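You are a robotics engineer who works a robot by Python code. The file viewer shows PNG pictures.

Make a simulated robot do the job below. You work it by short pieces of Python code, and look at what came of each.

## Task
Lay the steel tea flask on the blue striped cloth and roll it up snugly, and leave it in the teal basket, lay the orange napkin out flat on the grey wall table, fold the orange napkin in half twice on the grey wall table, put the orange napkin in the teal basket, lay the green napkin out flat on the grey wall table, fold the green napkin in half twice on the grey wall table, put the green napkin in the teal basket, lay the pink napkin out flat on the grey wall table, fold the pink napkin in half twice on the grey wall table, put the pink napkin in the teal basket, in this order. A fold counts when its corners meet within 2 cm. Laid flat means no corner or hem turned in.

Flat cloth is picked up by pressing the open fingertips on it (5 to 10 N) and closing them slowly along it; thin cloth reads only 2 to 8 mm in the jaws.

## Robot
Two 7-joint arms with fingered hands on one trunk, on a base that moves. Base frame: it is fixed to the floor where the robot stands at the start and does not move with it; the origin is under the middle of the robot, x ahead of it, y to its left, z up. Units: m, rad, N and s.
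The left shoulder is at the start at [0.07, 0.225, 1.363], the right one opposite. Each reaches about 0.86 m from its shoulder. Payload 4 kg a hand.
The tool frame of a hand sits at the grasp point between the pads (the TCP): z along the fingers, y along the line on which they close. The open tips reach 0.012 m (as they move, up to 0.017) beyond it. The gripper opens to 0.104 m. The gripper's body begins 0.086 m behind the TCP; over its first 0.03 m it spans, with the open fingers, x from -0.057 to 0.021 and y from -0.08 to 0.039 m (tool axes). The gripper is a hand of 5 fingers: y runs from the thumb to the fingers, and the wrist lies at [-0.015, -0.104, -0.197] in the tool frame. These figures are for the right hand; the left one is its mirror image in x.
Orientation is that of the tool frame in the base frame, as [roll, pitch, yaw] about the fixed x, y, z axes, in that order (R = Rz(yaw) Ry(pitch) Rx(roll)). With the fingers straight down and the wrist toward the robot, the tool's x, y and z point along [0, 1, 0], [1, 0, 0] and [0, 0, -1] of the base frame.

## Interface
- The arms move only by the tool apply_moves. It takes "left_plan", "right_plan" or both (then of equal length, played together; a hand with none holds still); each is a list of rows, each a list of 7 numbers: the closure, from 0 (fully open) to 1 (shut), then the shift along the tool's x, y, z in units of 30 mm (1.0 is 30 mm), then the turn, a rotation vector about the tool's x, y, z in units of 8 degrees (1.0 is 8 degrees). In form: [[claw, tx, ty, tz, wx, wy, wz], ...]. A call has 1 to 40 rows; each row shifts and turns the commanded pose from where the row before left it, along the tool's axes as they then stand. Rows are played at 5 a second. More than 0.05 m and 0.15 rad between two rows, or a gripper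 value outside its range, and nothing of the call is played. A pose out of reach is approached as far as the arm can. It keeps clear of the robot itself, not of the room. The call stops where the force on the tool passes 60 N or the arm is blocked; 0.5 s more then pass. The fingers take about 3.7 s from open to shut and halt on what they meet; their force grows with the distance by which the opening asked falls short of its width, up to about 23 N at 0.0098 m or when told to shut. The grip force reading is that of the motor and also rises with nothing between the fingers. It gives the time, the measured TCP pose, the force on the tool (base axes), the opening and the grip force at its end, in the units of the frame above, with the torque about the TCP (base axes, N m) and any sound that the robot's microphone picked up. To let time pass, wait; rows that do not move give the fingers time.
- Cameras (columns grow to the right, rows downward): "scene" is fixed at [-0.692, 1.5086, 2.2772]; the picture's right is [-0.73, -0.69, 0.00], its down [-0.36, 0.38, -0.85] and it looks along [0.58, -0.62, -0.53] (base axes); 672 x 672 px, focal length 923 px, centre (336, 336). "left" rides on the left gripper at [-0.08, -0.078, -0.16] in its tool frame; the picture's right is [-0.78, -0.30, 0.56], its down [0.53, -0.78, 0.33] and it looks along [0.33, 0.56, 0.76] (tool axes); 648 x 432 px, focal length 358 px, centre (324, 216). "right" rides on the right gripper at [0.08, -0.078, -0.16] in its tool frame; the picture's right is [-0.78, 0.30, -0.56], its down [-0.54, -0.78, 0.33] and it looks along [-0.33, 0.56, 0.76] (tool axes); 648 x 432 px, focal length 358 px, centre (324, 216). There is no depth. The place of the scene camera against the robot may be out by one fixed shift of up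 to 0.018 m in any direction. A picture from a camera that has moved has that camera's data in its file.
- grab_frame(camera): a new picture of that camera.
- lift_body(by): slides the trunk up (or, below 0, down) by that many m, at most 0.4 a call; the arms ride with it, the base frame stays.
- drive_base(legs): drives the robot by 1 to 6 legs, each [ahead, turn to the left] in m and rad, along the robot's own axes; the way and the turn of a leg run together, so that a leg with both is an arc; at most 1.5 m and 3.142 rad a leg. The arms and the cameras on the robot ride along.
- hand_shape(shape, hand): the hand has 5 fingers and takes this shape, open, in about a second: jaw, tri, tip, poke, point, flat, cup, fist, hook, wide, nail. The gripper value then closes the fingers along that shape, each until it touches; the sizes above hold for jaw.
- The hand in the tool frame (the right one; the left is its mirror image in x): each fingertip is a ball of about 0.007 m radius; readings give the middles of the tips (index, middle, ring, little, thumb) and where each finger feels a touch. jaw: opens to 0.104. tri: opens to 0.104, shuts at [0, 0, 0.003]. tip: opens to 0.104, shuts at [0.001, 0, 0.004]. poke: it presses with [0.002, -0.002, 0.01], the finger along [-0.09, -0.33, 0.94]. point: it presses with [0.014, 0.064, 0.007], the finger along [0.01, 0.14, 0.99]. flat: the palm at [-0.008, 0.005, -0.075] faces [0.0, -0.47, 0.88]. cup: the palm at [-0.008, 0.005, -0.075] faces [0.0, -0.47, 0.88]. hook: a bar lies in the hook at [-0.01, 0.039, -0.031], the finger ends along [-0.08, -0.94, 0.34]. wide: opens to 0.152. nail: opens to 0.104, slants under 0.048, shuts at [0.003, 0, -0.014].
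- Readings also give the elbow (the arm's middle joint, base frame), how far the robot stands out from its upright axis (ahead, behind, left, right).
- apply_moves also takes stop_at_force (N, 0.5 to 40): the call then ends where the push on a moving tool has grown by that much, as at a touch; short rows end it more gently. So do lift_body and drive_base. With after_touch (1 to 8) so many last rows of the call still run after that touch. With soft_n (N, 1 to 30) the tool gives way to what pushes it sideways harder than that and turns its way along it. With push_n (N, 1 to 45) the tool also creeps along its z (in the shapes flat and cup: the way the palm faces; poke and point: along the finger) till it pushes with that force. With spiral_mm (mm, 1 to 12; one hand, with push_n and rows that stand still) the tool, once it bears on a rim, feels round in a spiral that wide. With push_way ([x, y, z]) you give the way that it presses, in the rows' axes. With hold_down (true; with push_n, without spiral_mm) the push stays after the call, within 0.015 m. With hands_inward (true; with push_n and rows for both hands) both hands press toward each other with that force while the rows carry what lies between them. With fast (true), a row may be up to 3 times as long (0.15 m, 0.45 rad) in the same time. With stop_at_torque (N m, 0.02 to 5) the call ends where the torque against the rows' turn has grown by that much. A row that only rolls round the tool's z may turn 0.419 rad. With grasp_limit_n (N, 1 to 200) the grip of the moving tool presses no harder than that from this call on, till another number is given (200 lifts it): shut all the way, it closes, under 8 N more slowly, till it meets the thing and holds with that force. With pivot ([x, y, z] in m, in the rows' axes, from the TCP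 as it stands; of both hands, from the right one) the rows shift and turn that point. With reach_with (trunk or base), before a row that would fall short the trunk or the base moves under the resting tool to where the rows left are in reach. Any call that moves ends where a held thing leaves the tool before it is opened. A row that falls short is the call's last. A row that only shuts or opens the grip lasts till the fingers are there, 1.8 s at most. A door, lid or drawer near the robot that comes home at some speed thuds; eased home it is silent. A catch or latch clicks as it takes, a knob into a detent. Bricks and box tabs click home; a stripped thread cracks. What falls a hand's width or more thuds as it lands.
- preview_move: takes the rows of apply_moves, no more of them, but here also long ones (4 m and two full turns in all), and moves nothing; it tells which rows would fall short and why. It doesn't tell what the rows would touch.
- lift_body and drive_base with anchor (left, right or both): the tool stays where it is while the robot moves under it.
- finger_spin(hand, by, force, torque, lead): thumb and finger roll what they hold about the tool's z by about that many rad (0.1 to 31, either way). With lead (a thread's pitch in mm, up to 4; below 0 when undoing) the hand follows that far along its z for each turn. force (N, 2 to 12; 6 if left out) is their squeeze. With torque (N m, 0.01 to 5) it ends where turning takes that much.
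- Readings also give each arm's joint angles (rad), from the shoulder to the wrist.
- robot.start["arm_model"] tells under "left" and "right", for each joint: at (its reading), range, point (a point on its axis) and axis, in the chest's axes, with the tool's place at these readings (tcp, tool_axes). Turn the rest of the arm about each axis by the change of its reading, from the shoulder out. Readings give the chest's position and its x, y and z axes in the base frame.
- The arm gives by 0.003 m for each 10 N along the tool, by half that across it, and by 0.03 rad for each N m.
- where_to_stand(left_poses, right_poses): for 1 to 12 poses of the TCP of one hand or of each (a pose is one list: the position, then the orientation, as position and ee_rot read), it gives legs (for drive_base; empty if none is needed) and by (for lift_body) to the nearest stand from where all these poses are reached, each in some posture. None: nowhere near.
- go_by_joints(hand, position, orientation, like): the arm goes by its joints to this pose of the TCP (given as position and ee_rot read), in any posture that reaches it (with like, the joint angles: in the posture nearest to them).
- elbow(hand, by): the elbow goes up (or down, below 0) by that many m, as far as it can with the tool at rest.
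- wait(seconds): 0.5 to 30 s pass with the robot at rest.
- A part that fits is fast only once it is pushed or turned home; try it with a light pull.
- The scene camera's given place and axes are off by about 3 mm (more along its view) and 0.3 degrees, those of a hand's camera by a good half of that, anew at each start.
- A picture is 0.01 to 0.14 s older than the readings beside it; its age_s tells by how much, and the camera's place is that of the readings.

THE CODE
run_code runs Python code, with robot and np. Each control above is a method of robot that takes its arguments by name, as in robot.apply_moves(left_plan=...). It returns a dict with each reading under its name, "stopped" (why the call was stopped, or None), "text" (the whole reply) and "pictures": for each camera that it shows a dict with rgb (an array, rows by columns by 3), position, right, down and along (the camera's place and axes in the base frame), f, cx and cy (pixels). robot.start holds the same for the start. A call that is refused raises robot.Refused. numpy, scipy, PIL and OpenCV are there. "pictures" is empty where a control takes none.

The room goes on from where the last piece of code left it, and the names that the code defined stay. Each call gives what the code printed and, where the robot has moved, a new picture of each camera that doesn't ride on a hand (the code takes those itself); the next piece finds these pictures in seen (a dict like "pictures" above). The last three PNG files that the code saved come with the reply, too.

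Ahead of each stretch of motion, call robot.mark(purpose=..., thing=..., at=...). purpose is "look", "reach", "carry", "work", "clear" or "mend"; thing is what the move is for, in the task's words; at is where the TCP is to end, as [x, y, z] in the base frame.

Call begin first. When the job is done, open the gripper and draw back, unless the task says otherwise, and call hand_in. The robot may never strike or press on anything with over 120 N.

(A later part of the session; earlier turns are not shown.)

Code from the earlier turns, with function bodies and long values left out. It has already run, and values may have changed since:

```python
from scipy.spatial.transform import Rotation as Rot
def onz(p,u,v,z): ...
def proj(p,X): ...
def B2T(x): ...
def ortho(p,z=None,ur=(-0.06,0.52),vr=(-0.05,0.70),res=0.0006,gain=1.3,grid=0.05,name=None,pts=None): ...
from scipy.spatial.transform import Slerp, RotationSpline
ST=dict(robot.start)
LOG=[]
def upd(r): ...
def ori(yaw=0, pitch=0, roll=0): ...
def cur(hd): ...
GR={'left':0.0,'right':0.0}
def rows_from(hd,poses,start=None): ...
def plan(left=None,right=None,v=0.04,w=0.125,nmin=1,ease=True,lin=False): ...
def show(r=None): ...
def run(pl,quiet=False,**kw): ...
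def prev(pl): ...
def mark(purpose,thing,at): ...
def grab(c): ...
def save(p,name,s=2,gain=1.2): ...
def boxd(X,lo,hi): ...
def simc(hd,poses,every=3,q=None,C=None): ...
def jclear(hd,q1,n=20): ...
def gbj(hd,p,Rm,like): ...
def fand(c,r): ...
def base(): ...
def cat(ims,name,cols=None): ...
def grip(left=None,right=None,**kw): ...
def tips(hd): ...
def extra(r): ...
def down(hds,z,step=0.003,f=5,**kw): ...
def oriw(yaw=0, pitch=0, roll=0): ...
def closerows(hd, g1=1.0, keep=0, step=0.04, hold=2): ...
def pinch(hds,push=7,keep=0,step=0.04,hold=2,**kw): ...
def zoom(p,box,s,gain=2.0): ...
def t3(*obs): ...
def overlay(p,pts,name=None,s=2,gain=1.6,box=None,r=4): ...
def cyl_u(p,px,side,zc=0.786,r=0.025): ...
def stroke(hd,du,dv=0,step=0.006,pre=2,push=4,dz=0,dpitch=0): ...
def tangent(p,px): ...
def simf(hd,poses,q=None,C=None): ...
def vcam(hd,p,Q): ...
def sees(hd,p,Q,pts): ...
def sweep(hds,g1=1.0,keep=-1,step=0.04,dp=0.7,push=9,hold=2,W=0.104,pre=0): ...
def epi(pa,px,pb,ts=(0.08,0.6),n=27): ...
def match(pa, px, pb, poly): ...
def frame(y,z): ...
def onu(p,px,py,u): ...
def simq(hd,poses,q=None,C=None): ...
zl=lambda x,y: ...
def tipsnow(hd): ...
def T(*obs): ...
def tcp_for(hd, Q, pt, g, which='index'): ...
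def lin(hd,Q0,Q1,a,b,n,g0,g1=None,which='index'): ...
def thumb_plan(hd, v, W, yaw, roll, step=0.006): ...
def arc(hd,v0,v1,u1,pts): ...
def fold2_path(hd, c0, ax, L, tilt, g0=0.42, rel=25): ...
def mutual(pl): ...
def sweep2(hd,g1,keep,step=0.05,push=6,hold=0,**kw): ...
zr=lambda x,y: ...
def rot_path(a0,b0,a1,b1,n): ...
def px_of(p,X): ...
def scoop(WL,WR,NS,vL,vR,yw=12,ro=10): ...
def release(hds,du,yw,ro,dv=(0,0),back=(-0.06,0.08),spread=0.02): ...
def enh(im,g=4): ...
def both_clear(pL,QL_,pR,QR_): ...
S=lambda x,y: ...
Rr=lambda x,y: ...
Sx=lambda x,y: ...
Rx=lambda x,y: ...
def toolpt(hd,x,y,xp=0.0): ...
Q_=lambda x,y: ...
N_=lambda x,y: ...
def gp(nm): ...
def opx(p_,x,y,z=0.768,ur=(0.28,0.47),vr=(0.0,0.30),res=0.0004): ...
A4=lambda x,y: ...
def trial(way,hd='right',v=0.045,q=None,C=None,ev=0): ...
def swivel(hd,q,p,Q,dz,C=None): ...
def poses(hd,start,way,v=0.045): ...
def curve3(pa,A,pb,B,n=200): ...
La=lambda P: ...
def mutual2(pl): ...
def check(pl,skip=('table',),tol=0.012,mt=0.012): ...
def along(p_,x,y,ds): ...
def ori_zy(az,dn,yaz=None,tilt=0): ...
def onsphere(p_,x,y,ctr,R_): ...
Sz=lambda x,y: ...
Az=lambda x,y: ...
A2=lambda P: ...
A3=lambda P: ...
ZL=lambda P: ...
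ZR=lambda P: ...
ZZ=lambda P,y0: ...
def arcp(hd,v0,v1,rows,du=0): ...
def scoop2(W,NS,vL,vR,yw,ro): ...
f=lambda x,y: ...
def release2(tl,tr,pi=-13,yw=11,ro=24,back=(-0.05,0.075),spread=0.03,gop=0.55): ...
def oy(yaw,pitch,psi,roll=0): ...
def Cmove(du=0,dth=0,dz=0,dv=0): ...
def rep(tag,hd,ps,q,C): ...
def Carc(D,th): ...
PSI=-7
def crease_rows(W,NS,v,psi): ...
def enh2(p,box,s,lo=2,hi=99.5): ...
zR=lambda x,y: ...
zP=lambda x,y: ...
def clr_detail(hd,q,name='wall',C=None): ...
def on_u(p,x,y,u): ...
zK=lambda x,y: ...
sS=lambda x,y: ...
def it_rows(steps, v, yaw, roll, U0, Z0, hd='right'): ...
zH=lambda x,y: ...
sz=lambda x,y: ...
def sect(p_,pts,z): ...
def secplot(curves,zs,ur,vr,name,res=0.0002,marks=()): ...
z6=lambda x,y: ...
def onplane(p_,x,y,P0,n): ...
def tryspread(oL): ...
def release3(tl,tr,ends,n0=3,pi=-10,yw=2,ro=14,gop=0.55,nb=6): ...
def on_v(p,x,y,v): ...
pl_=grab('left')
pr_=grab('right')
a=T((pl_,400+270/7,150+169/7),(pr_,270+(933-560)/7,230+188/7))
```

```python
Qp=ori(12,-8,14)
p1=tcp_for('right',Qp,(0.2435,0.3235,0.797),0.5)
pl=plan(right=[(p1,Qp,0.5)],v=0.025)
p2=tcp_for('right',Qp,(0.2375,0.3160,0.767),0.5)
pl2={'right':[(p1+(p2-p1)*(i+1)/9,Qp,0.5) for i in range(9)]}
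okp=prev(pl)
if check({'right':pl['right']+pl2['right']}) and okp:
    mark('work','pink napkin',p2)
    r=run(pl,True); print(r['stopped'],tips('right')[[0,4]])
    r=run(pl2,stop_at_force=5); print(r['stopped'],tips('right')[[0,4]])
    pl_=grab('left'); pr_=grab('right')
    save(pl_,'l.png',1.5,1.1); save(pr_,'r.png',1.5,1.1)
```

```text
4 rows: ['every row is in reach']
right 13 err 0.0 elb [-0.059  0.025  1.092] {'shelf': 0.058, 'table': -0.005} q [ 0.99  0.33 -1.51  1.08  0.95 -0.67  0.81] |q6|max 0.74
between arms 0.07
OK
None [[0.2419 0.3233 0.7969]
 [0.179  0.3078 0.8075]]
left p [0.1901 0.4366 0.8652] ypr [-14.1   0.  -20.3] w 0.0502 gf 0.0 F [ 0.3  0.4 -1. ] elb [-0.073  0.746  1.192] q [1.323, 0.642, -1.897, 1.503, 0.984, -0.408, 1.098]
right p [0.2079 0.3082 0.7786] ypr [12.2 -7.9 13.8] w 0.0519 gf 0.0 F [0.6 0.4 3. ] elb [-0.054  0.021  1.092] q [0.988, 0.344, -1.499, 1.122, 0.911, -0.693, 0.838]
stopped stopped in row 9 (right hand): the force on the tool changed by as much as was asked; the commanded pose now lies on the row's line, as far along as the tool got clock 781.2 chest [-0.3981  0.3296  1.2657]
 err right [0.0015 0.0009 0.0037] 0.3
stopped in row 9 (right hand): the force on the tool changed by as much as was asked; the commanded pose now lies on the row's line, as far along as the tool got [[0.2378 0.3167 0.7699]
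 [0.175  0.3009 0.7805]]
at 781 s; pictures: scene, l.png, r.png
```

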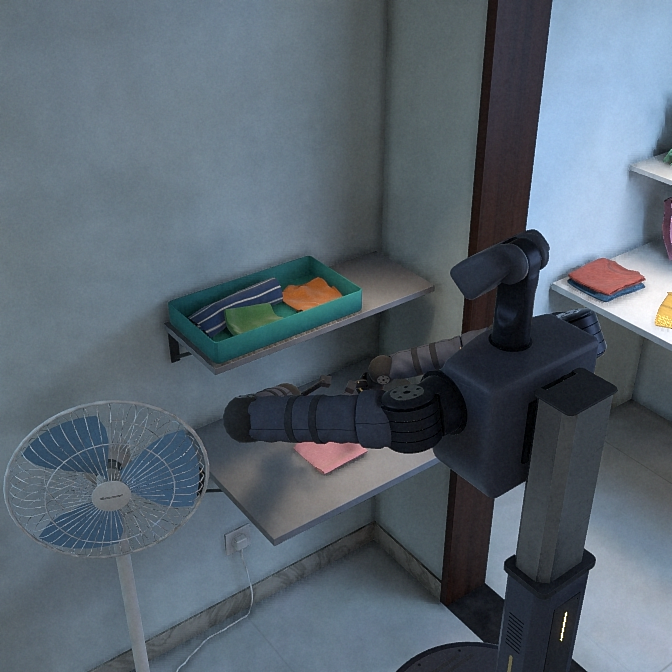

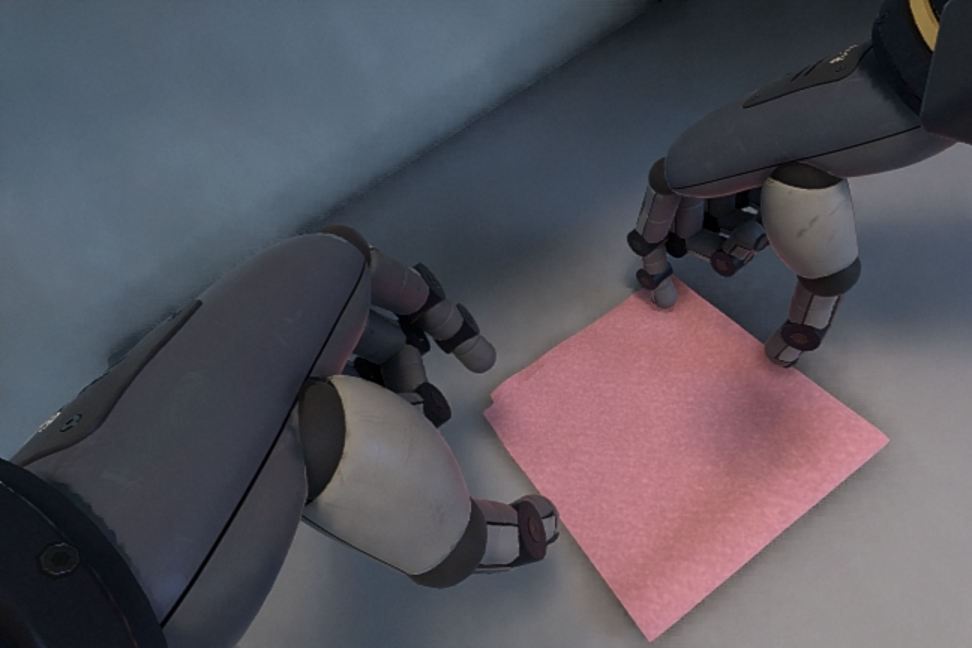

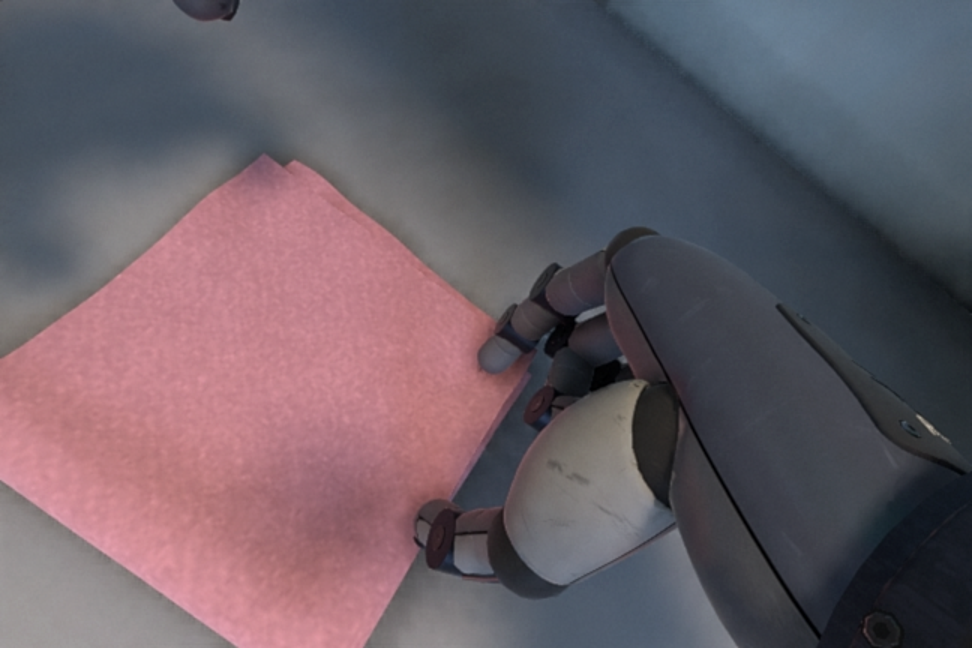

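```python
Qd=ori(10,-6,10);p,Q=cur('right')
ph=tcp_for('right',Qd,(0.150,0.352,0.822),0.5)
pl=plan(right=[(p+[-0.003,0,0.022],Q,0.5),(p+[-0.035,0.012,0.048],Qd,0.5),(ph,Qd,0.5)],v=0.025)
okp=prev(pl)
if check(pl) and okp:
    mark('clear','pink napkin',ph)
    r=run(pl); print(r['stopped'],tips('right')[[0,4]])
    r=upd(robot.wait(seconds=1.0))
    pl_=grab('left'); pr_=grab('right')
    save(pl_,'l.png',1.5,1.1); save(pr_,'r.png',1.5,1.1)
```

```text
7 rows: ['every row is in reach']
right 7 err 0.0002 elb [-0.068 -0.002  1.094] {'table': 0.009} q [ 0.98  0.41 -1.52  1.6   0.56 -1.03  1.29] |q6|max 1.03
between arms 0.03
OK
left p [0.1904 0.4366 0.8653] ypr [-14.1   0.  -20.3] w 0.0502 gf 0.1 F [ 0.2  0.1 -1.3] elb [-0.073  0.746  1.192] q [1.323, 0.642, -1.897, 1.503, 0.986, -0.408, 1.096]
right p [0.1183 0.3452 0.829 ] ypr [ 9.8 -6.1 10.3] w 0.0521 gf 0.1 F [ 0.9  2.5 -0.3] elb [-0.065 -0.004  1.089] q [0.96, 0.424, -1.508, 1.625, 0.543, -1.045, 1.293]
stopped None clock 783.1 chest [-0.3979  0.3296  1.2655]
 err right [0.0001 0.     0.0001] 0.3
None [[0.1502 0.3524 0.8222]
 [0.085  0.3395 0.8298]]
at 784 s; pictures: scene, l.png, r.png
```

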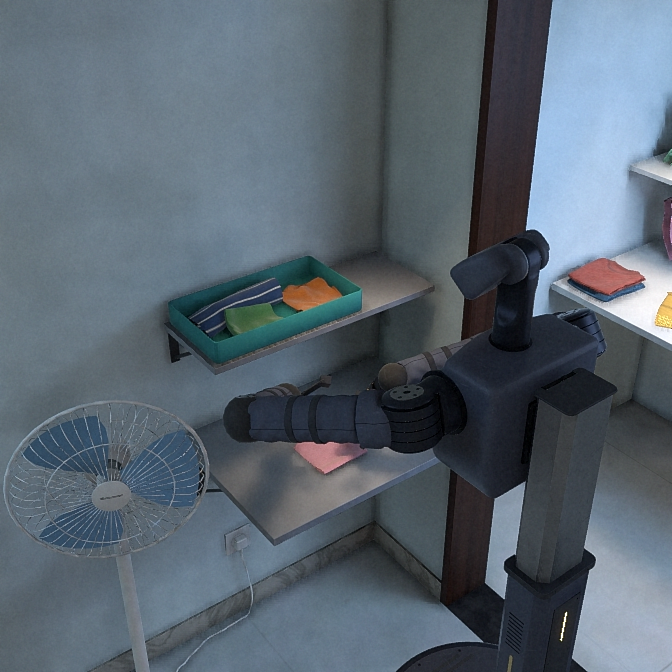

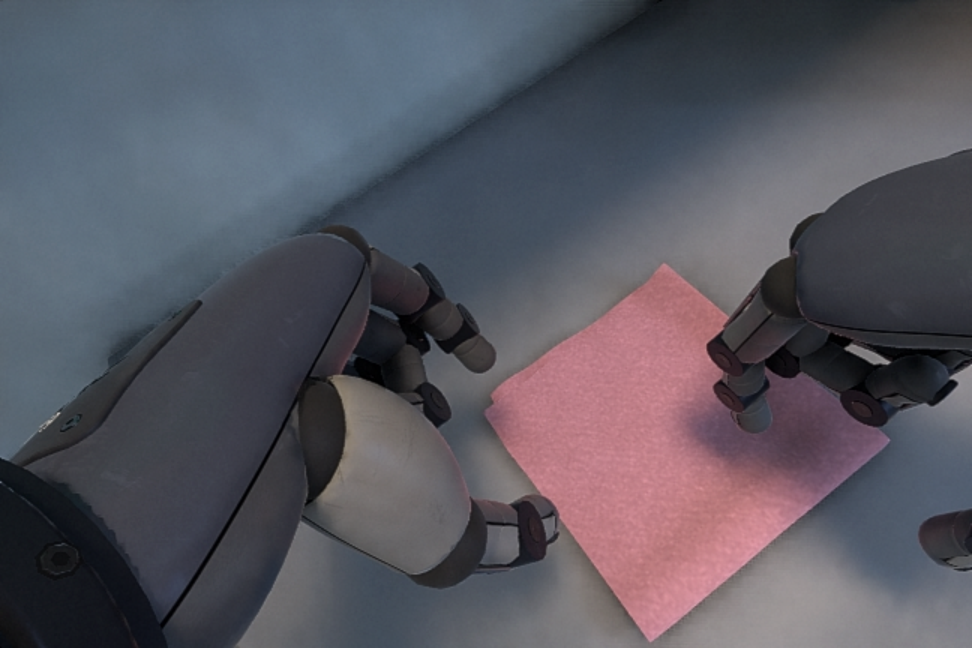

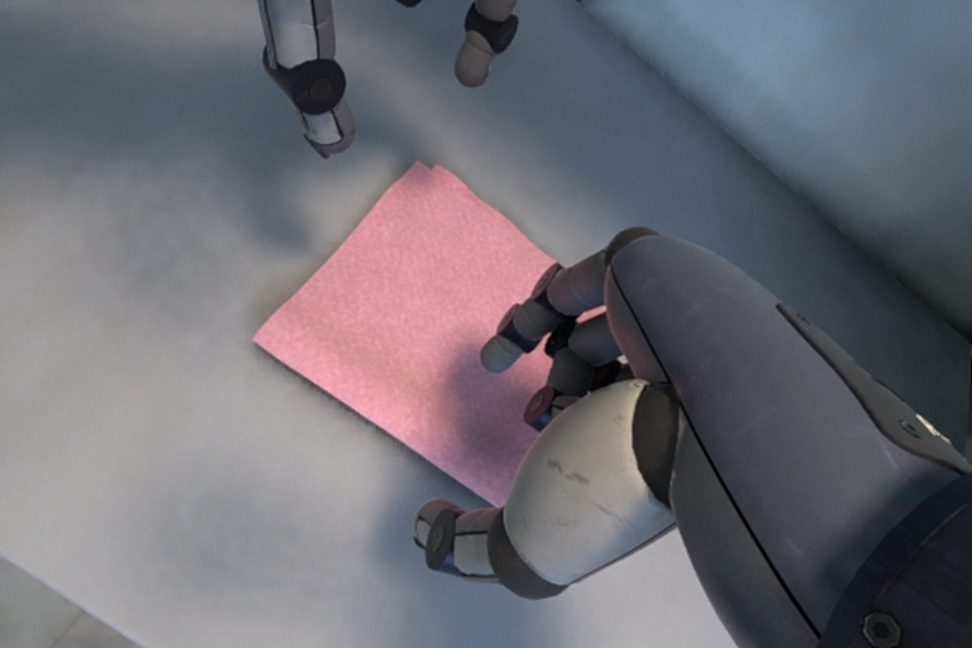

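```python
for z in (0.772,0.776,0.78): print(B2T(onz(pl_,*f(665,263),z)).round(4))
pd=tcp_for('right',Qd,(0.1415,0.3665,0.786),0.5)
pL,QL=cur('left');p,Q=cur('right')
pl=plan(left=[((0.11,0.475,0.872),ori(-17,5,-17),0.5),((-0.04,0.56,0.87),ori(-25,20,-10),0.5)],right=[(p+(pd-p)*0.25,Qd,0.5),(pd,Qd,0.5)],v=0.035)
okp=prev(pl);okc=check(pl)
Qs,e,el,mn=simq('left',pl['left']);print(Qs.round(2))
```

```text
[0.2541 0.3029 0.772 ]
[0.252  0.3048 0.776 ]
[0.2499 0.3068 0.78  ]
9 rows: ['every row is in reach']
left 9 err 0.0002 elb [-0.312  0.878  1.196] {'fan': 0.044} q [ 0.46  1.39 -1.43  2.22 -0.71 -0.41  1.94] |q6|max 0.51
right 9 err 0.0001 elb [-0.076  0.016  1.072] {'table': 0.015} q [ 0.91  0.36 -1.53  1.51  0.49 -0.99  1.31] |q6|max 1.03
between arms 0.031
OK
[[ 1.31  0.68 -1.88  1.55  0.91 -0.42  1.13]
 [ 1.25  0.78 -1.83  1.7   0.73 -0.47  1.23]
 [ 1.19  0.88 -1.79  1.82  0.57 -0.5   1.29]
 [ 1.11  0.98 -1.74  1.93  0.4  -0.51  1.35]
 [ 1.01  1.08 -1.69  2.03  0.22 -0.5   1.41]
 [ 0.88  1.17 -1.63  2.11  0.03 -0.48  1.48]
 [ 0.73  1.26 -1.56  2.17 -0.21 -0.44  1.6 ]
 [ 0.55  1.35 -1.47  2.21 -0.52 -0.42  1.8 ]
 [ 0.46  1.39 -1.43  2.22 -0.71 -0.41  1.94]]
at 784 s; pictures: scene
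```

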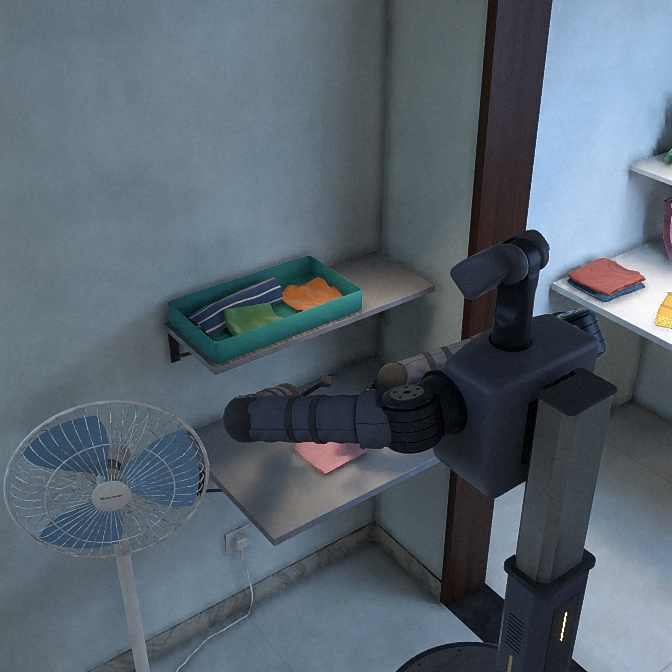

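```python
mark('reach','pink napkin',pd)
r=run(pl,True); print(r['stopped'],tips('right')[[0,4]])
if not r['stopped']:
    r=down('right',cur('right')[0][2]-0.021,quiet=True); print(r['stopped'],tips('right')[[0,4]])
    t=tips('right')[0]
    if t[2]<0.774:
        du=0.004-t[0]
        mark('carry','pink napkin',cur('right')[0]+[du,0,0])
        r=stroke('right',du,push=6); print(r['stopped'],tips('right')[[0,4]])
pl_=grab('left'); pr_=grab('right')
save(pl_,'l.png',1.5,1.1); save(pr_,'r.png',1.5,1.1)
```

```text
None [[0.1419 0.3668 0.7861]
 [0.0766 0.354  0.7933]]
stopped in row 8 (right hand): the force on the tool changed by as much as was asked; the commanded pose now lies on the row's line, as far along as the tool got [[0.1416 0.3661 0.7698]
 [0.0781 0.3535 0.7774]]
left p [-0.0406  0.5596  0.8701] ypr [-25.1  19.9  -9.9] w 0.0502 gf 0.1 F [ 1.2  0.3 -1.3] elb [-0.309  0.878  1.197] q [0.421, 1.396, -1.396, 2.232, -0.726, -0.422, 1.936]
right p [-0.0244  0.3599  0.7765] ypr [10.1 -5.2 10.1] w 0.0517 gf 0.1 F [2.7 0.6 4.5] elb [-0.128 -0.011  1.026] q [0.674, 0.44, -1.58, 1.88, 0.136, -1.213, 1.525]
stopped None clock 794.6 chest [-0.3984  0.3296  1.2657]
 err right [ 0.0017  0.0006 -0.0003] 0.5
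['left_ft_torque: [-0.21, -0.01, -0.26]', 'left_shape: tip', 'left_fingertips: [[0.0001, 0.0314, 0.0042], [0.008, -0.0039, -0.0479], [0.0247, -0.0074, -0.0552], [0.0365, -0.0082, -0.0624], [0.001, -0.0332, 0.0032]]', 'right_ft_torque: [-0.01, -0.22, 0.06]', 'right_shape: tip', 'right_fingertips: [[-0.0003, 0.0324, 0.0043], [-0.0085, -0.0039, -0.0479], [-0.0251, -0.0064, -0.0564], [-0.036, -0.0081, -0.0617], [0.0002, -0.0337, 0.0028]]']
None [[ 0.0068  0.3664  0.7693]
 [-0.0577  0.3541  0.7768]]
at 795 s; pictures: scene, l.png, r.png
```

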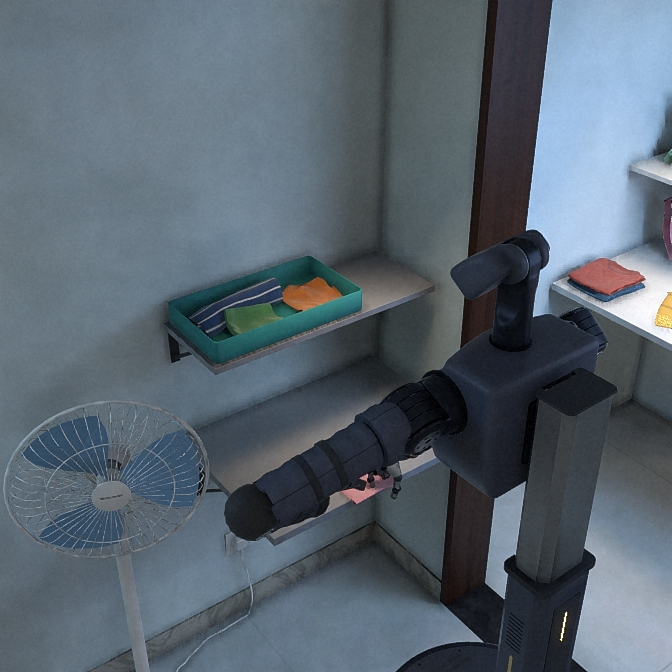

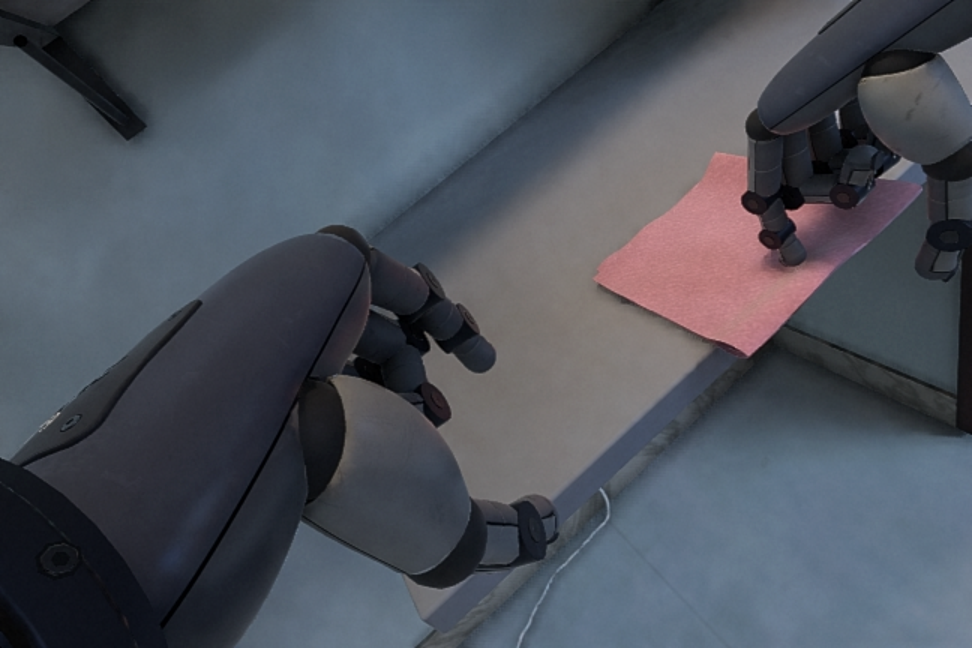

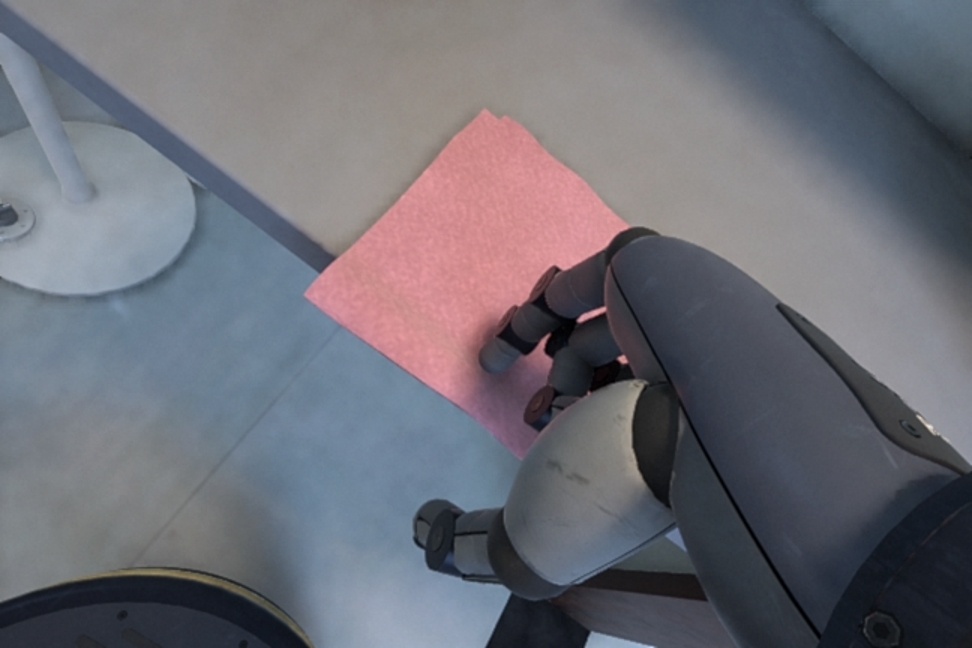

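```python
print('nearL',T((pl_,*f(748,357)),(pr_,*f(304,295))))
print('farL',T((pl_,*f(593,279)),(pr_,*f(485,108))))
for z in (0.758,0.762,0.766): print('nearR',B2T(onz(pl_,*f(923,186),z)).round(4),'mid',B2T(onz(pr_,*f(465,410),z)).round(4),B2T(onz(pl_,*f(830,276),z)).round(4))
for i in (194,195,196,197,198,199,200,201,202,203):
    r_=LOG[i];print(i,round(r_['clock'],1),np.round(B2T(np.array(r_['right_position'])),4),np.round(r_['right_joint angles'],2),np.round(B2T(np.array(r_['right_elbow'])),3),round(r_['right_width'],3),round(r_['right_finger_force'],1),r_['robot x, y, heading'])
```

```text
nearL (array([-0.0203,  0.437 ,  0.765 ]), array([0.0004, 0.0004]))
farL (array([0.1143, 0.4371, 0.7646]), array([0.0002, 0.0002]))
nearR [-0.0124  0.2843  0.758 ] mid [-0.0156  0.3625  0.758 ] [-0.0135  0.3654  0.758 ]
nearR [-0.0151  0.2888  0.762 ] mid [-0.0172  0.3632  0.762 ] [-0.0162  0.3685  0.762 ]
nearR [-0.0178  0.2932  0.766 ] mid [-0.0189  0.3639  0.766 ] [-0.0188  0.3717  0.766 ]
194 561.8 [-0.0261  0.3597  0.7764] [ 0.11  0.27 -0.93  1.89 -0.06 -1.25  0.9 ] [-0.271  0.037  0.945] 0.052 0.0 [0.0228, 0.2386, -0.164]
195 565.7 [0.0027 0.367  0.7795] [-0.    0.07 -1.21  1.33 -1.6  -1.33  1.8 ] [-0.315  0.104  0.933] 0.024 0.0 [0.0228, 0.2386, -0.164]
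196 568.3 [-0.0016  0.369   0.7772] [ 0.    0.05 -1.23  1.25 -1.67 -1.38  1.88] [-0.314  0.11   0.934] 0.0 8.2 [0.0228, 0.2386, -0.164]
197 570.7 [0.0747 0.3551 0.9447] [ 0.1   0.15 -1.    1.99 -1.01 -1.18  1.  ] [-0.275  0.075  0.938] 0.0 8.3 [0.0228, 0.2386, -0.164]
198 576.5 [0.1824 0.3103 1.3245] [ 1.36  0.23 -0.38  1.39  1.43 -1.64 -0.48] [0.001 0.047 1.217] 0.0 7.7 [0.0228, 0.2386, -0.164]
199 579.6 [0.3138 0.3704 1.3231] [ 1.37  0.23 -0.39  1.39  1.43 -1.65 -0.48] [0.154 0.091 1.218] 0.0 7.7 [0.1552, 0.2228, -0.078]
200 586.9 [0.3088 0.4569 1.2187] [ 1.35  0.15 -0.72  1.33  1.36 -1.5  -0.5 ] [0.154 0.124 1.206] 0.0 7.8 [0.1551, 0.2228, -0.078]
201 589.6 [0.3074 0.5358 1.1378] [ 1.55 -0.11 -1.17  0.92  1.42 -1.42 -0.52] [0.146 0.215 1.265] 0.0 7.9 [0.1551, 0.2228, -0.078]
202 593.5 [0.3147 0.4301 1.2398] [ 1.88  0.13 -1.46  1.02  1.75 -1.51  0.18] [0.143 0.135 1.367] 0.047 0.0 [0.1551, 0.2228, -0.078]
203 595.4 [0.1892 0.3704 1.2391] [ 1.88  0.13 -1.46  1.03  1.75 -1.51  0.18] [-0.009  0.091  1.367] 0.047 0.1 [0.0223, 0.2384, -0.161]
at 795 s; pictures: none, as the robot has not moved
```

```python
vm=0.3685
p,Q=cur('right');g0=GR['right']
first=[(p+[0,0,0.008],Q,g0)]
Q0=Q;a=tips('right')[4]+[0,0,0.008];o=[]
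W=[(-0.045,0.733,.42,46),(-0.0095,0.741,.5,48),(-0.008,0.756,.66,50),(-0.0055,0.765,.77,52)];NS=[7,3,3,3]
for (u,z,g1,pi),n in zip(W,NS):
    Q1=oy(0,pi,PSI);b=np.array([u,vm,z]);o+=lin('right',Q0,Q1,a,b,n,g0,g1,'thumb');Q0,a,g0=Q1,b,g1
plp={'right':first+o}
prev(plp);check(plp)
for p_,Q_,g in plp['right']:
    y=0.052*(1-g)+0.007
    print(np.round(p_+Q_@[0,y,0.0036],4),np.round(p_+Q_@[0,-y,0.0036],4),round(g,2))
Qs,e,el,mn=simq('right',plp['right']);q=Qs[-1]
CARRY=[((-0.0016,0.369,0.7772),oy(0,55,PSI)),((0.015,.368,.825),oy(0,52,PSI)),((.055,.363,.89),oy(0,46,PSI)),((.075,.355,.945),oy(7,41,PSI)),((.088,.345,1.04),oy(16,36,PSI)),((.098,.33,1.17),oy(32,30,PSI)),((.12,.318,1.29),oy(58,25,PSI)),((.181,.313,1.325),oy(83,21,PSI))]
def dens(W,n=6):
    o=[]
    for (a,A),(b,B) in zip(W[:-1],W[1:]):
        sl=Slerp([0,1],Rot.from_matrix([A,B]))
        o+=[(np.array(a)+(np.array(b)-a)*s,sl(s).as_matrix(),1) for s in np.arange(1,n+1)/n]
    return o
def chain(q,dv=0.03,dz=0.006):
    Qs,e,el,mn=simq('right',dens(CARRY),q);print(' carry',round(e,4),Qs[-1].round(2),el.round(3),{k:x for k,x in mn.items() if x<0.06},'q6',Qs[:,5].min().round(2),Qs[:,5].max().round(2),'q5',Qs[:,4].min().round(2),Qs[:,4].max().round(2))
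    C,fw,iv,Rz=Carc(0.13,5)
    st=(fw(CARRY[-1][0]),Rz@CARRY[-1][1])
    LAY=[st]+[((u,v+dv,z+dz),oy(90,pi,PSI)) for u,v,z,pi in [(.312,.380,1.265,19),(.311,.396,1.249,17),(.310,.426,1.238,14),(.310,.458,1.217,9),(.3085,.493,1.192,3),(.308,.523,1.160,-5),(.308,.536,1.138,-11)]]
    Q2,e,el,mn=simq('right',dens(LAY),Qs[-1],C);print(' lay',round(e,4),Q2[-1].round(2),el.round(3),{k:x for k,x in mn.items() if x<0.06})
print(q.round(2));chain(q)
for dz in (-0.02,-0.04):
    q2,d=swivel('right',q,plp['right'][-1][0],plp['right'][-1][1],dz);print(d,q2.round(2));chain(q2)
```

```text
17 rows: ['every row is in reach']
right 17 err 0.0002 elb [-0.188  0.105  0.967] {'table': 0.007} q [ 0.46  0.07 -1.86  1.31 -0.99 -1.78  1.94] |q6|max 1.78
between arms 0.094
OK
[0.0074 0.3667 0.778 ] [-0.0571  0.3541  0.7839] 0.5
[0.0105 0.3662 0.7797] [-0.0559  0.3561  0.7774] 0.49
[0.013  0.3658 0.7809] [-0.0541  0.3582  0.77  ] 0.48
[0.0142 0.3657 0.7822] [-0.0523  0.3603  0.7626] 0.47
[0.0142 0.3659 0.7837] [-0.0505  0.3623  0.7552] 0.45
[0.0129 0.3664 0.785 ] [-0.0486  0.3644  0.7478] 0.44
[0.0104 0.3672 0.786 ] [-0.0468  0.3664  0.7404] 0.43
[0.0066 0.3685 0.7865] [-0.045   0.3685  0.733 ] 0.42
[0.0159 0.3685 0.7877] [-0.0332  0.3685  0.7357] 0.45
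[0.0253 0.3685 0.7889] [-0.0213  0.3685  0.7383] 0.47
[0.0347 0.3685 0.79  ] [-0.0095  0.3685  0.741 ] 0.5
[0.0309 0.3685 0.7914] [-0.009   0.3685  0.746 ] 0.55
[0.0273 0.3685 0.7926] [-0.0085  0.3685  0.751 ] 0.61
[0.0237 0.3685 0.7938] [-0.008   0.3685  0.756 ] 0.66
[0.0217 0.3685 0.7942] [-0.0072  0.3685  0.759 ] 0.7
[0.0197 0.3685 0.7946] [-0.0063  0.3685  0.762 ] 0.73
[0.0178 0.3685 0.7949] [-0.0055  0.3685  0.765 ] 0.77
[ 0.46  0.07 -1.86  1.31 -0.99 -1.78  1.94]
 carry 0.0002 [ 1.57  0.47 -0.87  1.35  1.82 -1.32 -0.52] [-0.025 -0.021  1.279] {'wall': 0.038, 'table': 0.014} q6 -1.81 -1.12 q5 -1.03 1.82
 lay 0.0002 [ 1.63 -0.25 -1.27  0.65  1.54 -1.35 -0.62] [0.12  0.256 1.293] {'wall': -0.01, 'shelf': 0.011, 'basket': -0.025, 'wall2': 0.021}
-0.020828191861998135 [ 0.25  0.1  -1.56  1.31 -1.28 -1.58  1.85]
 carry 0.0002 [ 1.42  0.31 -0.54  1.35  1.55 -1.54 -0.5 ] [-0.011  0.024  1.237] {'wall': 0.056, 'table': 0.014} q6 -1.61 -1.43 q5 -1.31 1.55
 lay 0.0002 [ 1.54 -0.29 -0.98  0.65  1.23 -1.46 -0.64] [0.116 0.267 1.268] {'wall': 0.036, 'shelf': 0.011, 'basket': -0.025, 'wall2': 0.048}
-0.03146173699797283 [ 0.03  0.06 -1.24  1.31 -1.57 -1.35  1.81]
 carry 0.0 [ 1.34  0.09 -0.21  1.35  1.24 -1.78 -0.54] [-0.004  0.09   1.21 ] {'table': 0.014} q6 -1.78 -1.2 q5 -1.61 1.24
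 lay 0.0002 [ 1.45 -0.37 -0.67  0.65  0.9  -1.56 -0.69] [0.106 0.285 1.246] {'shelf': 0.011, 'basket': -0.025}
at 795 s; pictures: scene
```

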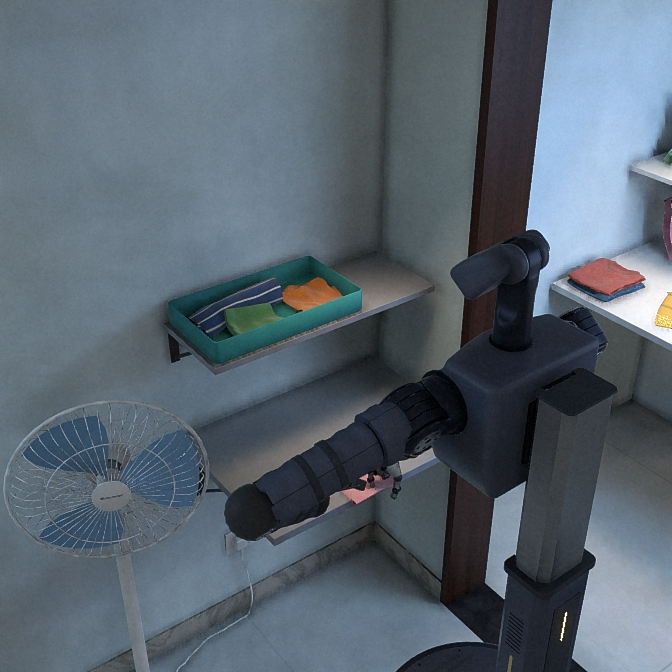

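```python
q2,d=swivel('right',ST['right_joint angles'],first[0][0],first[0][1],-0.07);print(d,q2.round(2))
Qs,e,el,mn=simq('right',o,q2);print(Qs[-1].round(2),e,mn);chain(Qs[-1])
mark('reach','pink napkin',o[-1][0])
r=run({'right':first},True)
r=upd(robot.elbow(hand='right',by=-0.07));show()
plp={'right':o}
if not r['stopped'] and prev(plp) and check(plp):
    r=run(plp);print(r['stopped'],tips('right')[[0,4]])
pl_=grab('left'); pr_=grab('right')
save(pl_,'l.png',1.5,1.1); save(pr_,'r.png',1.5,1.1)
```

```text
-0.07073189679464897 [ 0.24  0.33 -1.05  1.89  0.01 -1.26  1.03]
[ 0.09  0.08 -1.32  1.31 -1.49 -1.41  1.81] 0.00011905307697790182 {'wall': 0.295, 'back': 0.401, 'shelf': 0.286, 'basket': 0.309, 'table': 0.012, 'fan': 0.323, 'wall2': 0.362}
 carry 0.0 [ 1.35  0.15 -0.29  1.35  1.32 -1.72 -0.52] [-0.005  0.072  1.214] {'table': 0.014} q6 -1.72 -1.28 q5 -1.53 1.32
 lay 0.0002 [ 1.47 -0.34 -0.75  0.65  0.99 -1.54 -0.68] [0.109 0.28  1.251] {'shelf': 0.011, 'basket': -0.025}
left p [-0.0401  0.5597  0.87  ] ypr [-25.1  19.9  -9.9] w 0.0502 gf 0.1 F [ 1.6  0.2 -0.7] elb [-0.309  0.878  1.197] q [0.421, 1.396, -1.396, 2.232, -0.726, -0.422, 1.937]
right p [-0.0259  0.359   0.7816] ypr [ 9.9 -6.  10. ] w 0.0517 gf 0.0 F [-0.3  0.6 -0.6] elb [-0.23   0.013  0.962] q [0.258, 0.347, -1.091, 1.895, 0.016, -1.269, 1.07]
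stopped None clock 797.0 chest [-0.3977  0.3296  1.2659]
16 rows: ['every row is in reach']
right 16 err 0.0001 elb [-0.285  0.098  0.938] {'table': 0.012} q [ 0.12  0.09 -1.36  1.31 -1.46 -1.44  1.82] |q6|max 1.44
between arms 0.094
OK
Traceback (most recent call last):
  File "code364", line 8, in <module>
    r=run(plp);print(r['stopped'],tips('right')[[0,4]])
  File "code5", line 70, in run
    r=upd(robot.apply_moves(**{hd+'_plan':x[i:i+40] for hd,x in R_.items()},**kw))
          ~~~~~~~~~~~~~~~~~^^^^^^^^^^^^^^^^^^^^^^^^^^^^^^^^^^^^^^^^^^^^^^^^^^^^^^
Refused: row 1 steps farther than a row can; nothing moved
at 797 s; pictures: scene
```

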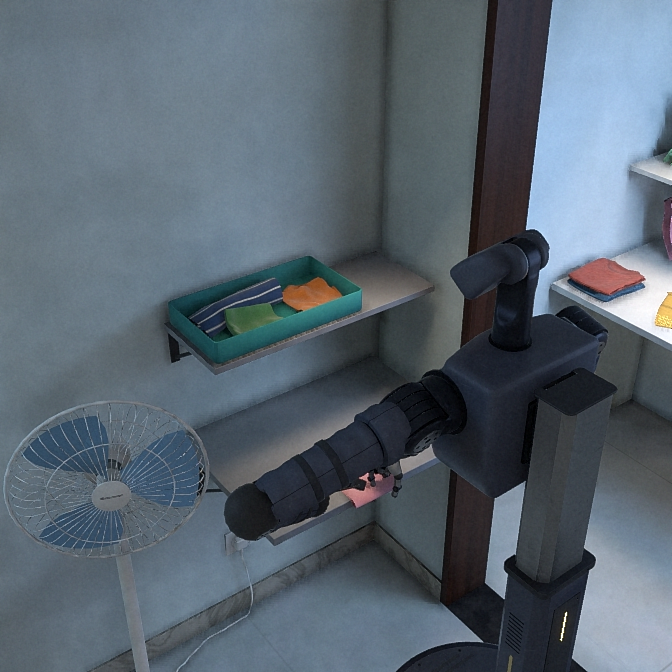

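```python
o=crease_rows(W,[8,3,3,3],vm,PSI)
plp={'right':o}
R_=np.array(rows_from('right',o));print(np.linalg.norm(R_[:,4:],axis=1).max()*8)
for p_,Q_,g in o[:9]:
    y=0.052*(1-g)+0.007
    print(np.round(p_+Q_@[0,y,0.0036],4),np.round(p_+Q_@[0,-y,0.0036],4),round(g,2))
if prev(plp) and check(plp):
    r=run(plp);print(r['stopped'],tips('right')[[0,4]])
pl_=grab('left'); pr_=grab('right')
save(pl_,'l.png',1.5,1.1); save(pr_,'r.png',1.5,1.1)
```

```text
7.078287029571884
[0.0088 0.3654 0.7766] [-0.0574  0.3551  0.7762] 0.49
[0.0115 0.3652 0.778 ] [-0.0556  0.357   0.77  ] 0.48
[0.0132 0.3651 0.7796] [-0.0539  0.3589  0.7638] 0.47
[0.0138 0.3653 0.7813] [-0.0521  0.3609  0.7577] 0.46
[0.0135 0.3657 0.783 ] [-0.0503  0.3628  0.7515] 0.45
[0.0122 0.3663 0.7845] [-0.0485  0.3647  0.7453] 0.44
[0.0099 0.3672 0.7857] [-0.0468  0.3666  0.7392] 0.43
[0.0066 0.3685 0.7865] [-0.045   0.3685  0.733 ] 0.42
[0.0159 0.3685 0.7877] [-0.0332  0.3685  0.7357] 0.45
17 rows: ['every row is in reach']
right 17 err 0.0001 elb [-0.284  0.098  0.938] {'table': 0.008} q [ 0.12  0.09 -1.37  1.31 -1.45 -1.45  1.82] |q6|max 1.45
between arms 0.094
OK
left p [-0.0404  0.5597  0.87  ] ypr [-25.1  19.9  -9.9] w 0.0502 gf 0.0 F [ 2.2 -1.  -0.3] elb [-0.309  0.878  1.197] q [0.421, 1.396, -1.396, 2.232, -0.726, -0.422, 1.936]
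right p [0.0027 0.3694 0.7819] ypr [-5.5 52.2 -4.5] w 0.0238 gf 0.1 F [-0.8  1.  -0.3] elb [-0.281  0.097  0.938] q [0.112, 0.089, -1.374, 1.312, -1.461, -1.456, 1.813]
stopped None clock 800.8 chest [-0.3981  0.3297  1.2657]
 err right [-0.0007  0.0005 -0.0002] 0.2
None [[ 0.0166  0.3684  0.7945]
 [-0.0068  0.3689  0.7647]]
at 801 s; pictures: scene, l.png, r.png
```

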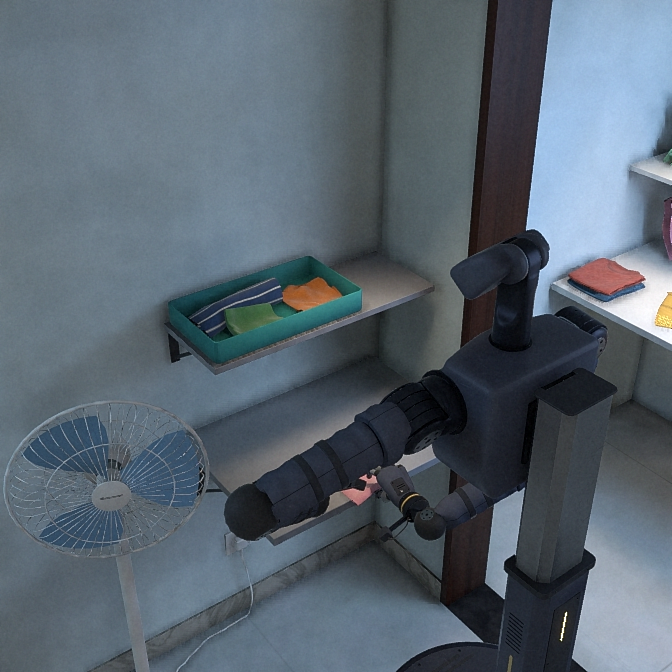

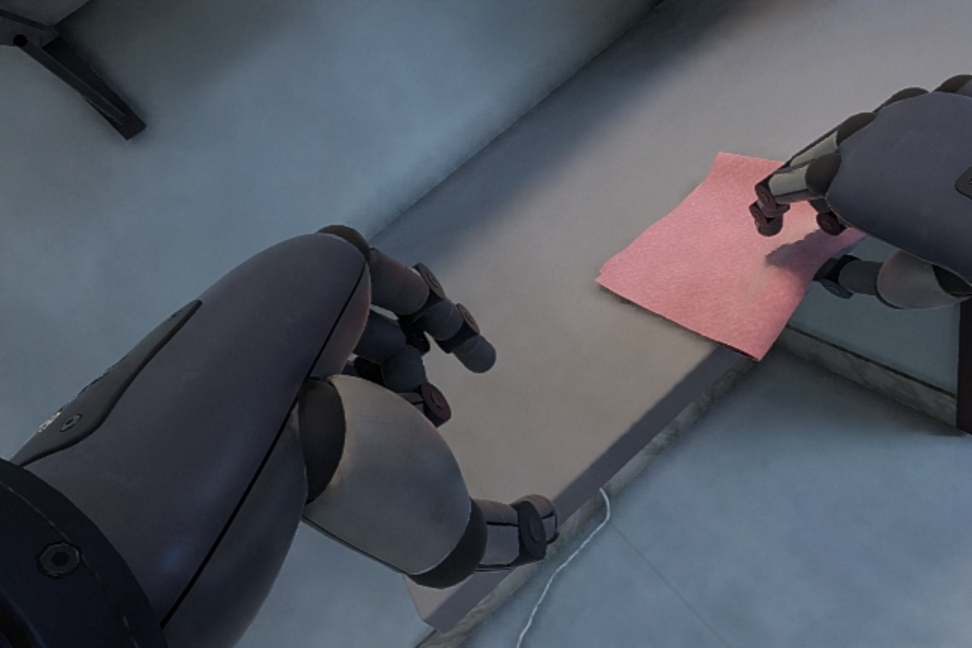

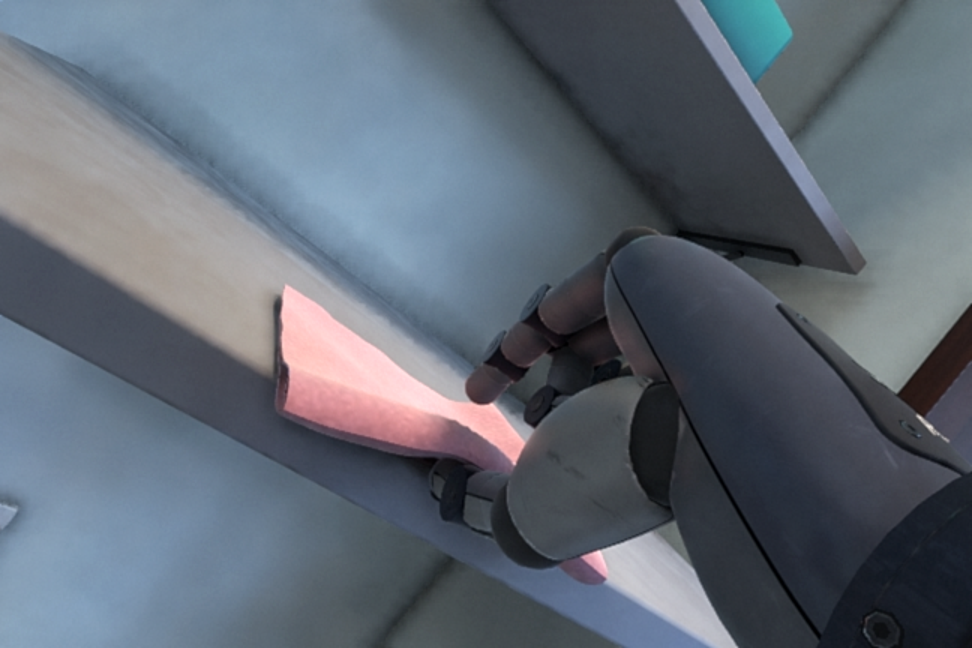

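```python
o=crease_rows([(-0.0050,0.767,.85,53),(-0.0025,0.7695,1,55),(-0.0025,0.7695,1,55)],[2,3,5],vm,PSI)
r=run({'right':o});print(r['stopped'],tips('right')[[0,4]])
pl_=grab('left'); pr_=grab('right')
save(pl_,'l.png',1.5,1.1); save(pr_,'r.png',1.5,1.1)
```

```text
left p [-0.0403  0.5597  0.87  ] ypr [-25.1  19.9  -9.9] w 0.0502 gf 0.0 F [ 2. -1.  0.] elb [-0.309  0.878  1.197] q [0.421, 1.396, -1.396, 2.232, -0.726, -0.422, 1.936]
right p [-0.0007  0.3687  0.7775] ypr [-5.7 55.1 -4.1] w 0.0 gf 8.3 F [-0.9  0.9 -0.1] elb [-0.282  0.102  0.938] q [0.112, 0.075, -1.391, 1.246, -1.511, -1.485, 1.88]
stopped None clock 803.7 chest [-0.398   0.3298  1.2657]
 err right [ 0.0007 -0.0003  0.0002] 0.1
None [[ 0.0076  0.3719  0.7798]
 [-0.0023  0.3685  0.769 ]]
at 804 s; pictures: scene, l.png, r.png
```

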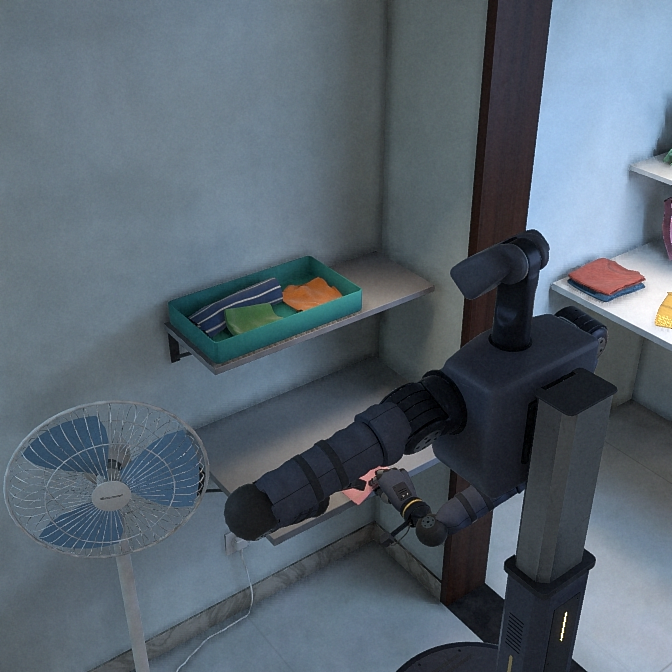

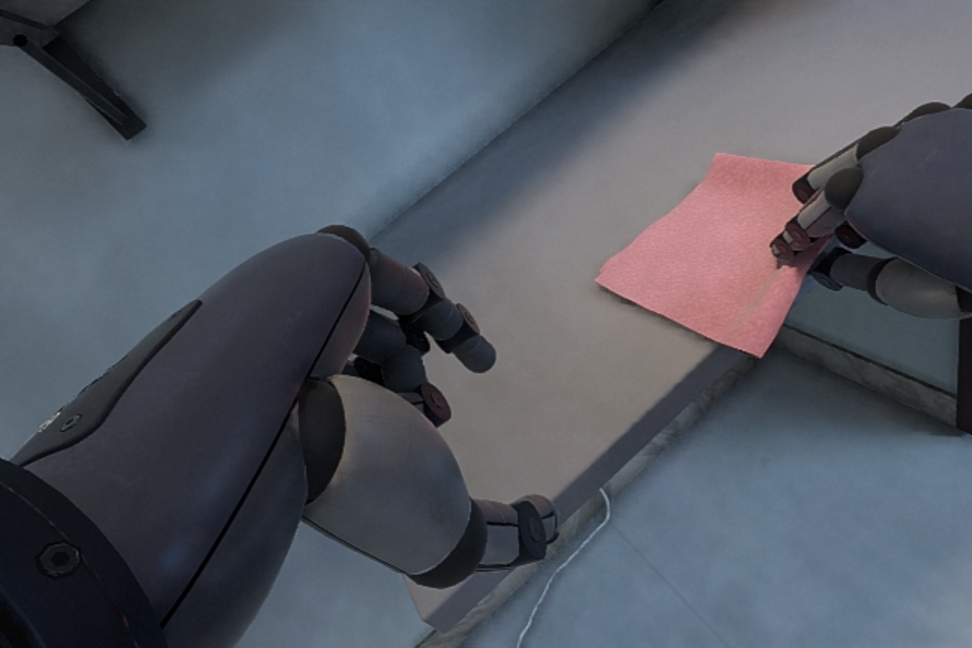

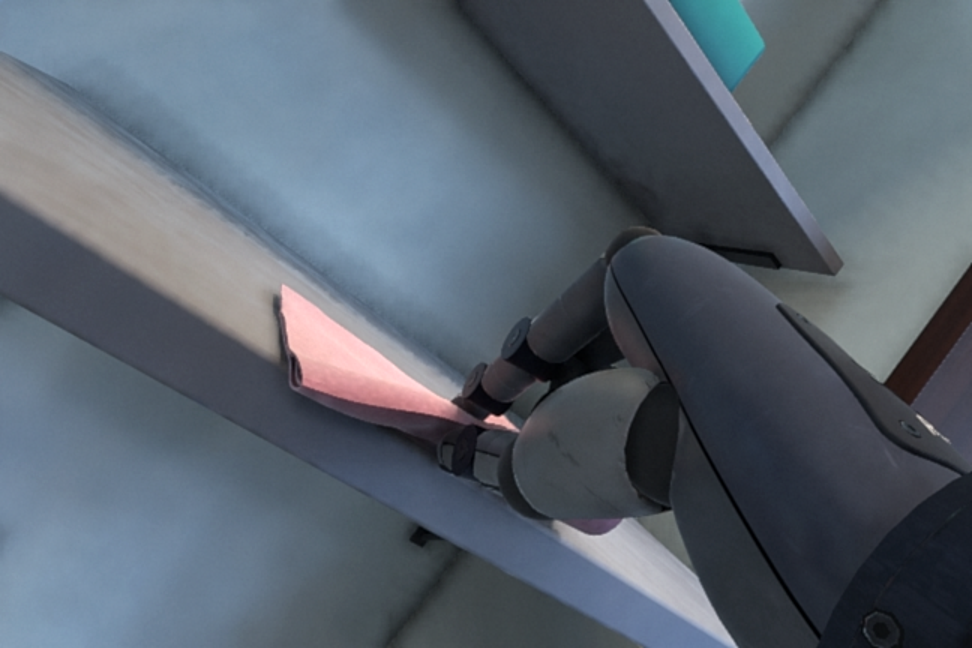

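```python
pl=plan(right=[(p_,Q_,1) for p_,Q_ in CARRY[1:4]],v=0.024)
if prev(pl) and check(pl):
    mark('carry','pink napkin',(0.308,0.56,1.145))
    r=run(pl);print(r['stopped'],tips('right')[[0,4]])
pl_=grab('left'); pr_=grab('right')
save(pl_,'l.png',1.5,1.1); save(pr_,'r.png',1.5,1.1)
```

```text
9 rows: ['every row is in reach']
right 9 err 0.0 elb [-0.234  0.054  0.953] {'table': 0.015} q [ 0.26  0.22 -1.13  1.97 -0.92 -1.31  1.1 ] |q6|max 1.46
between arms 0.08
OK
left p [-0.0404  0.5597  0.87  ] ypr [-25.1  19.9  -9.9] w 0.0502 gf 0.1 F [ 1.6 -0.6 -0.1] elb [-0.309  0.879  1.197] q [0.421, 1.396, -1.396, 2.232, -0.724, -0.422, 1.936]
right p [0.0747 0.3548 0.9455] ypr [ 2.3 41.5 -5.4] w 0.0 gf 8.5 F [-2.1  1.  -1.3] elb [-0.226  0.051  0.954] q [0.271, 0.232, -1.164, 1.986, -0.927, -1.342, 1.117]
stopped None clock 806.0 chest [-0.3981  0.3297  1.2655]
 err right [-0.0003 -0.0002  0.0005] 0.3
None [[0.083  0.359  0.9457]
 [0.0712 0.3542 0.9376]]
at 807 s; pictures: scene, l.png, r.png
```

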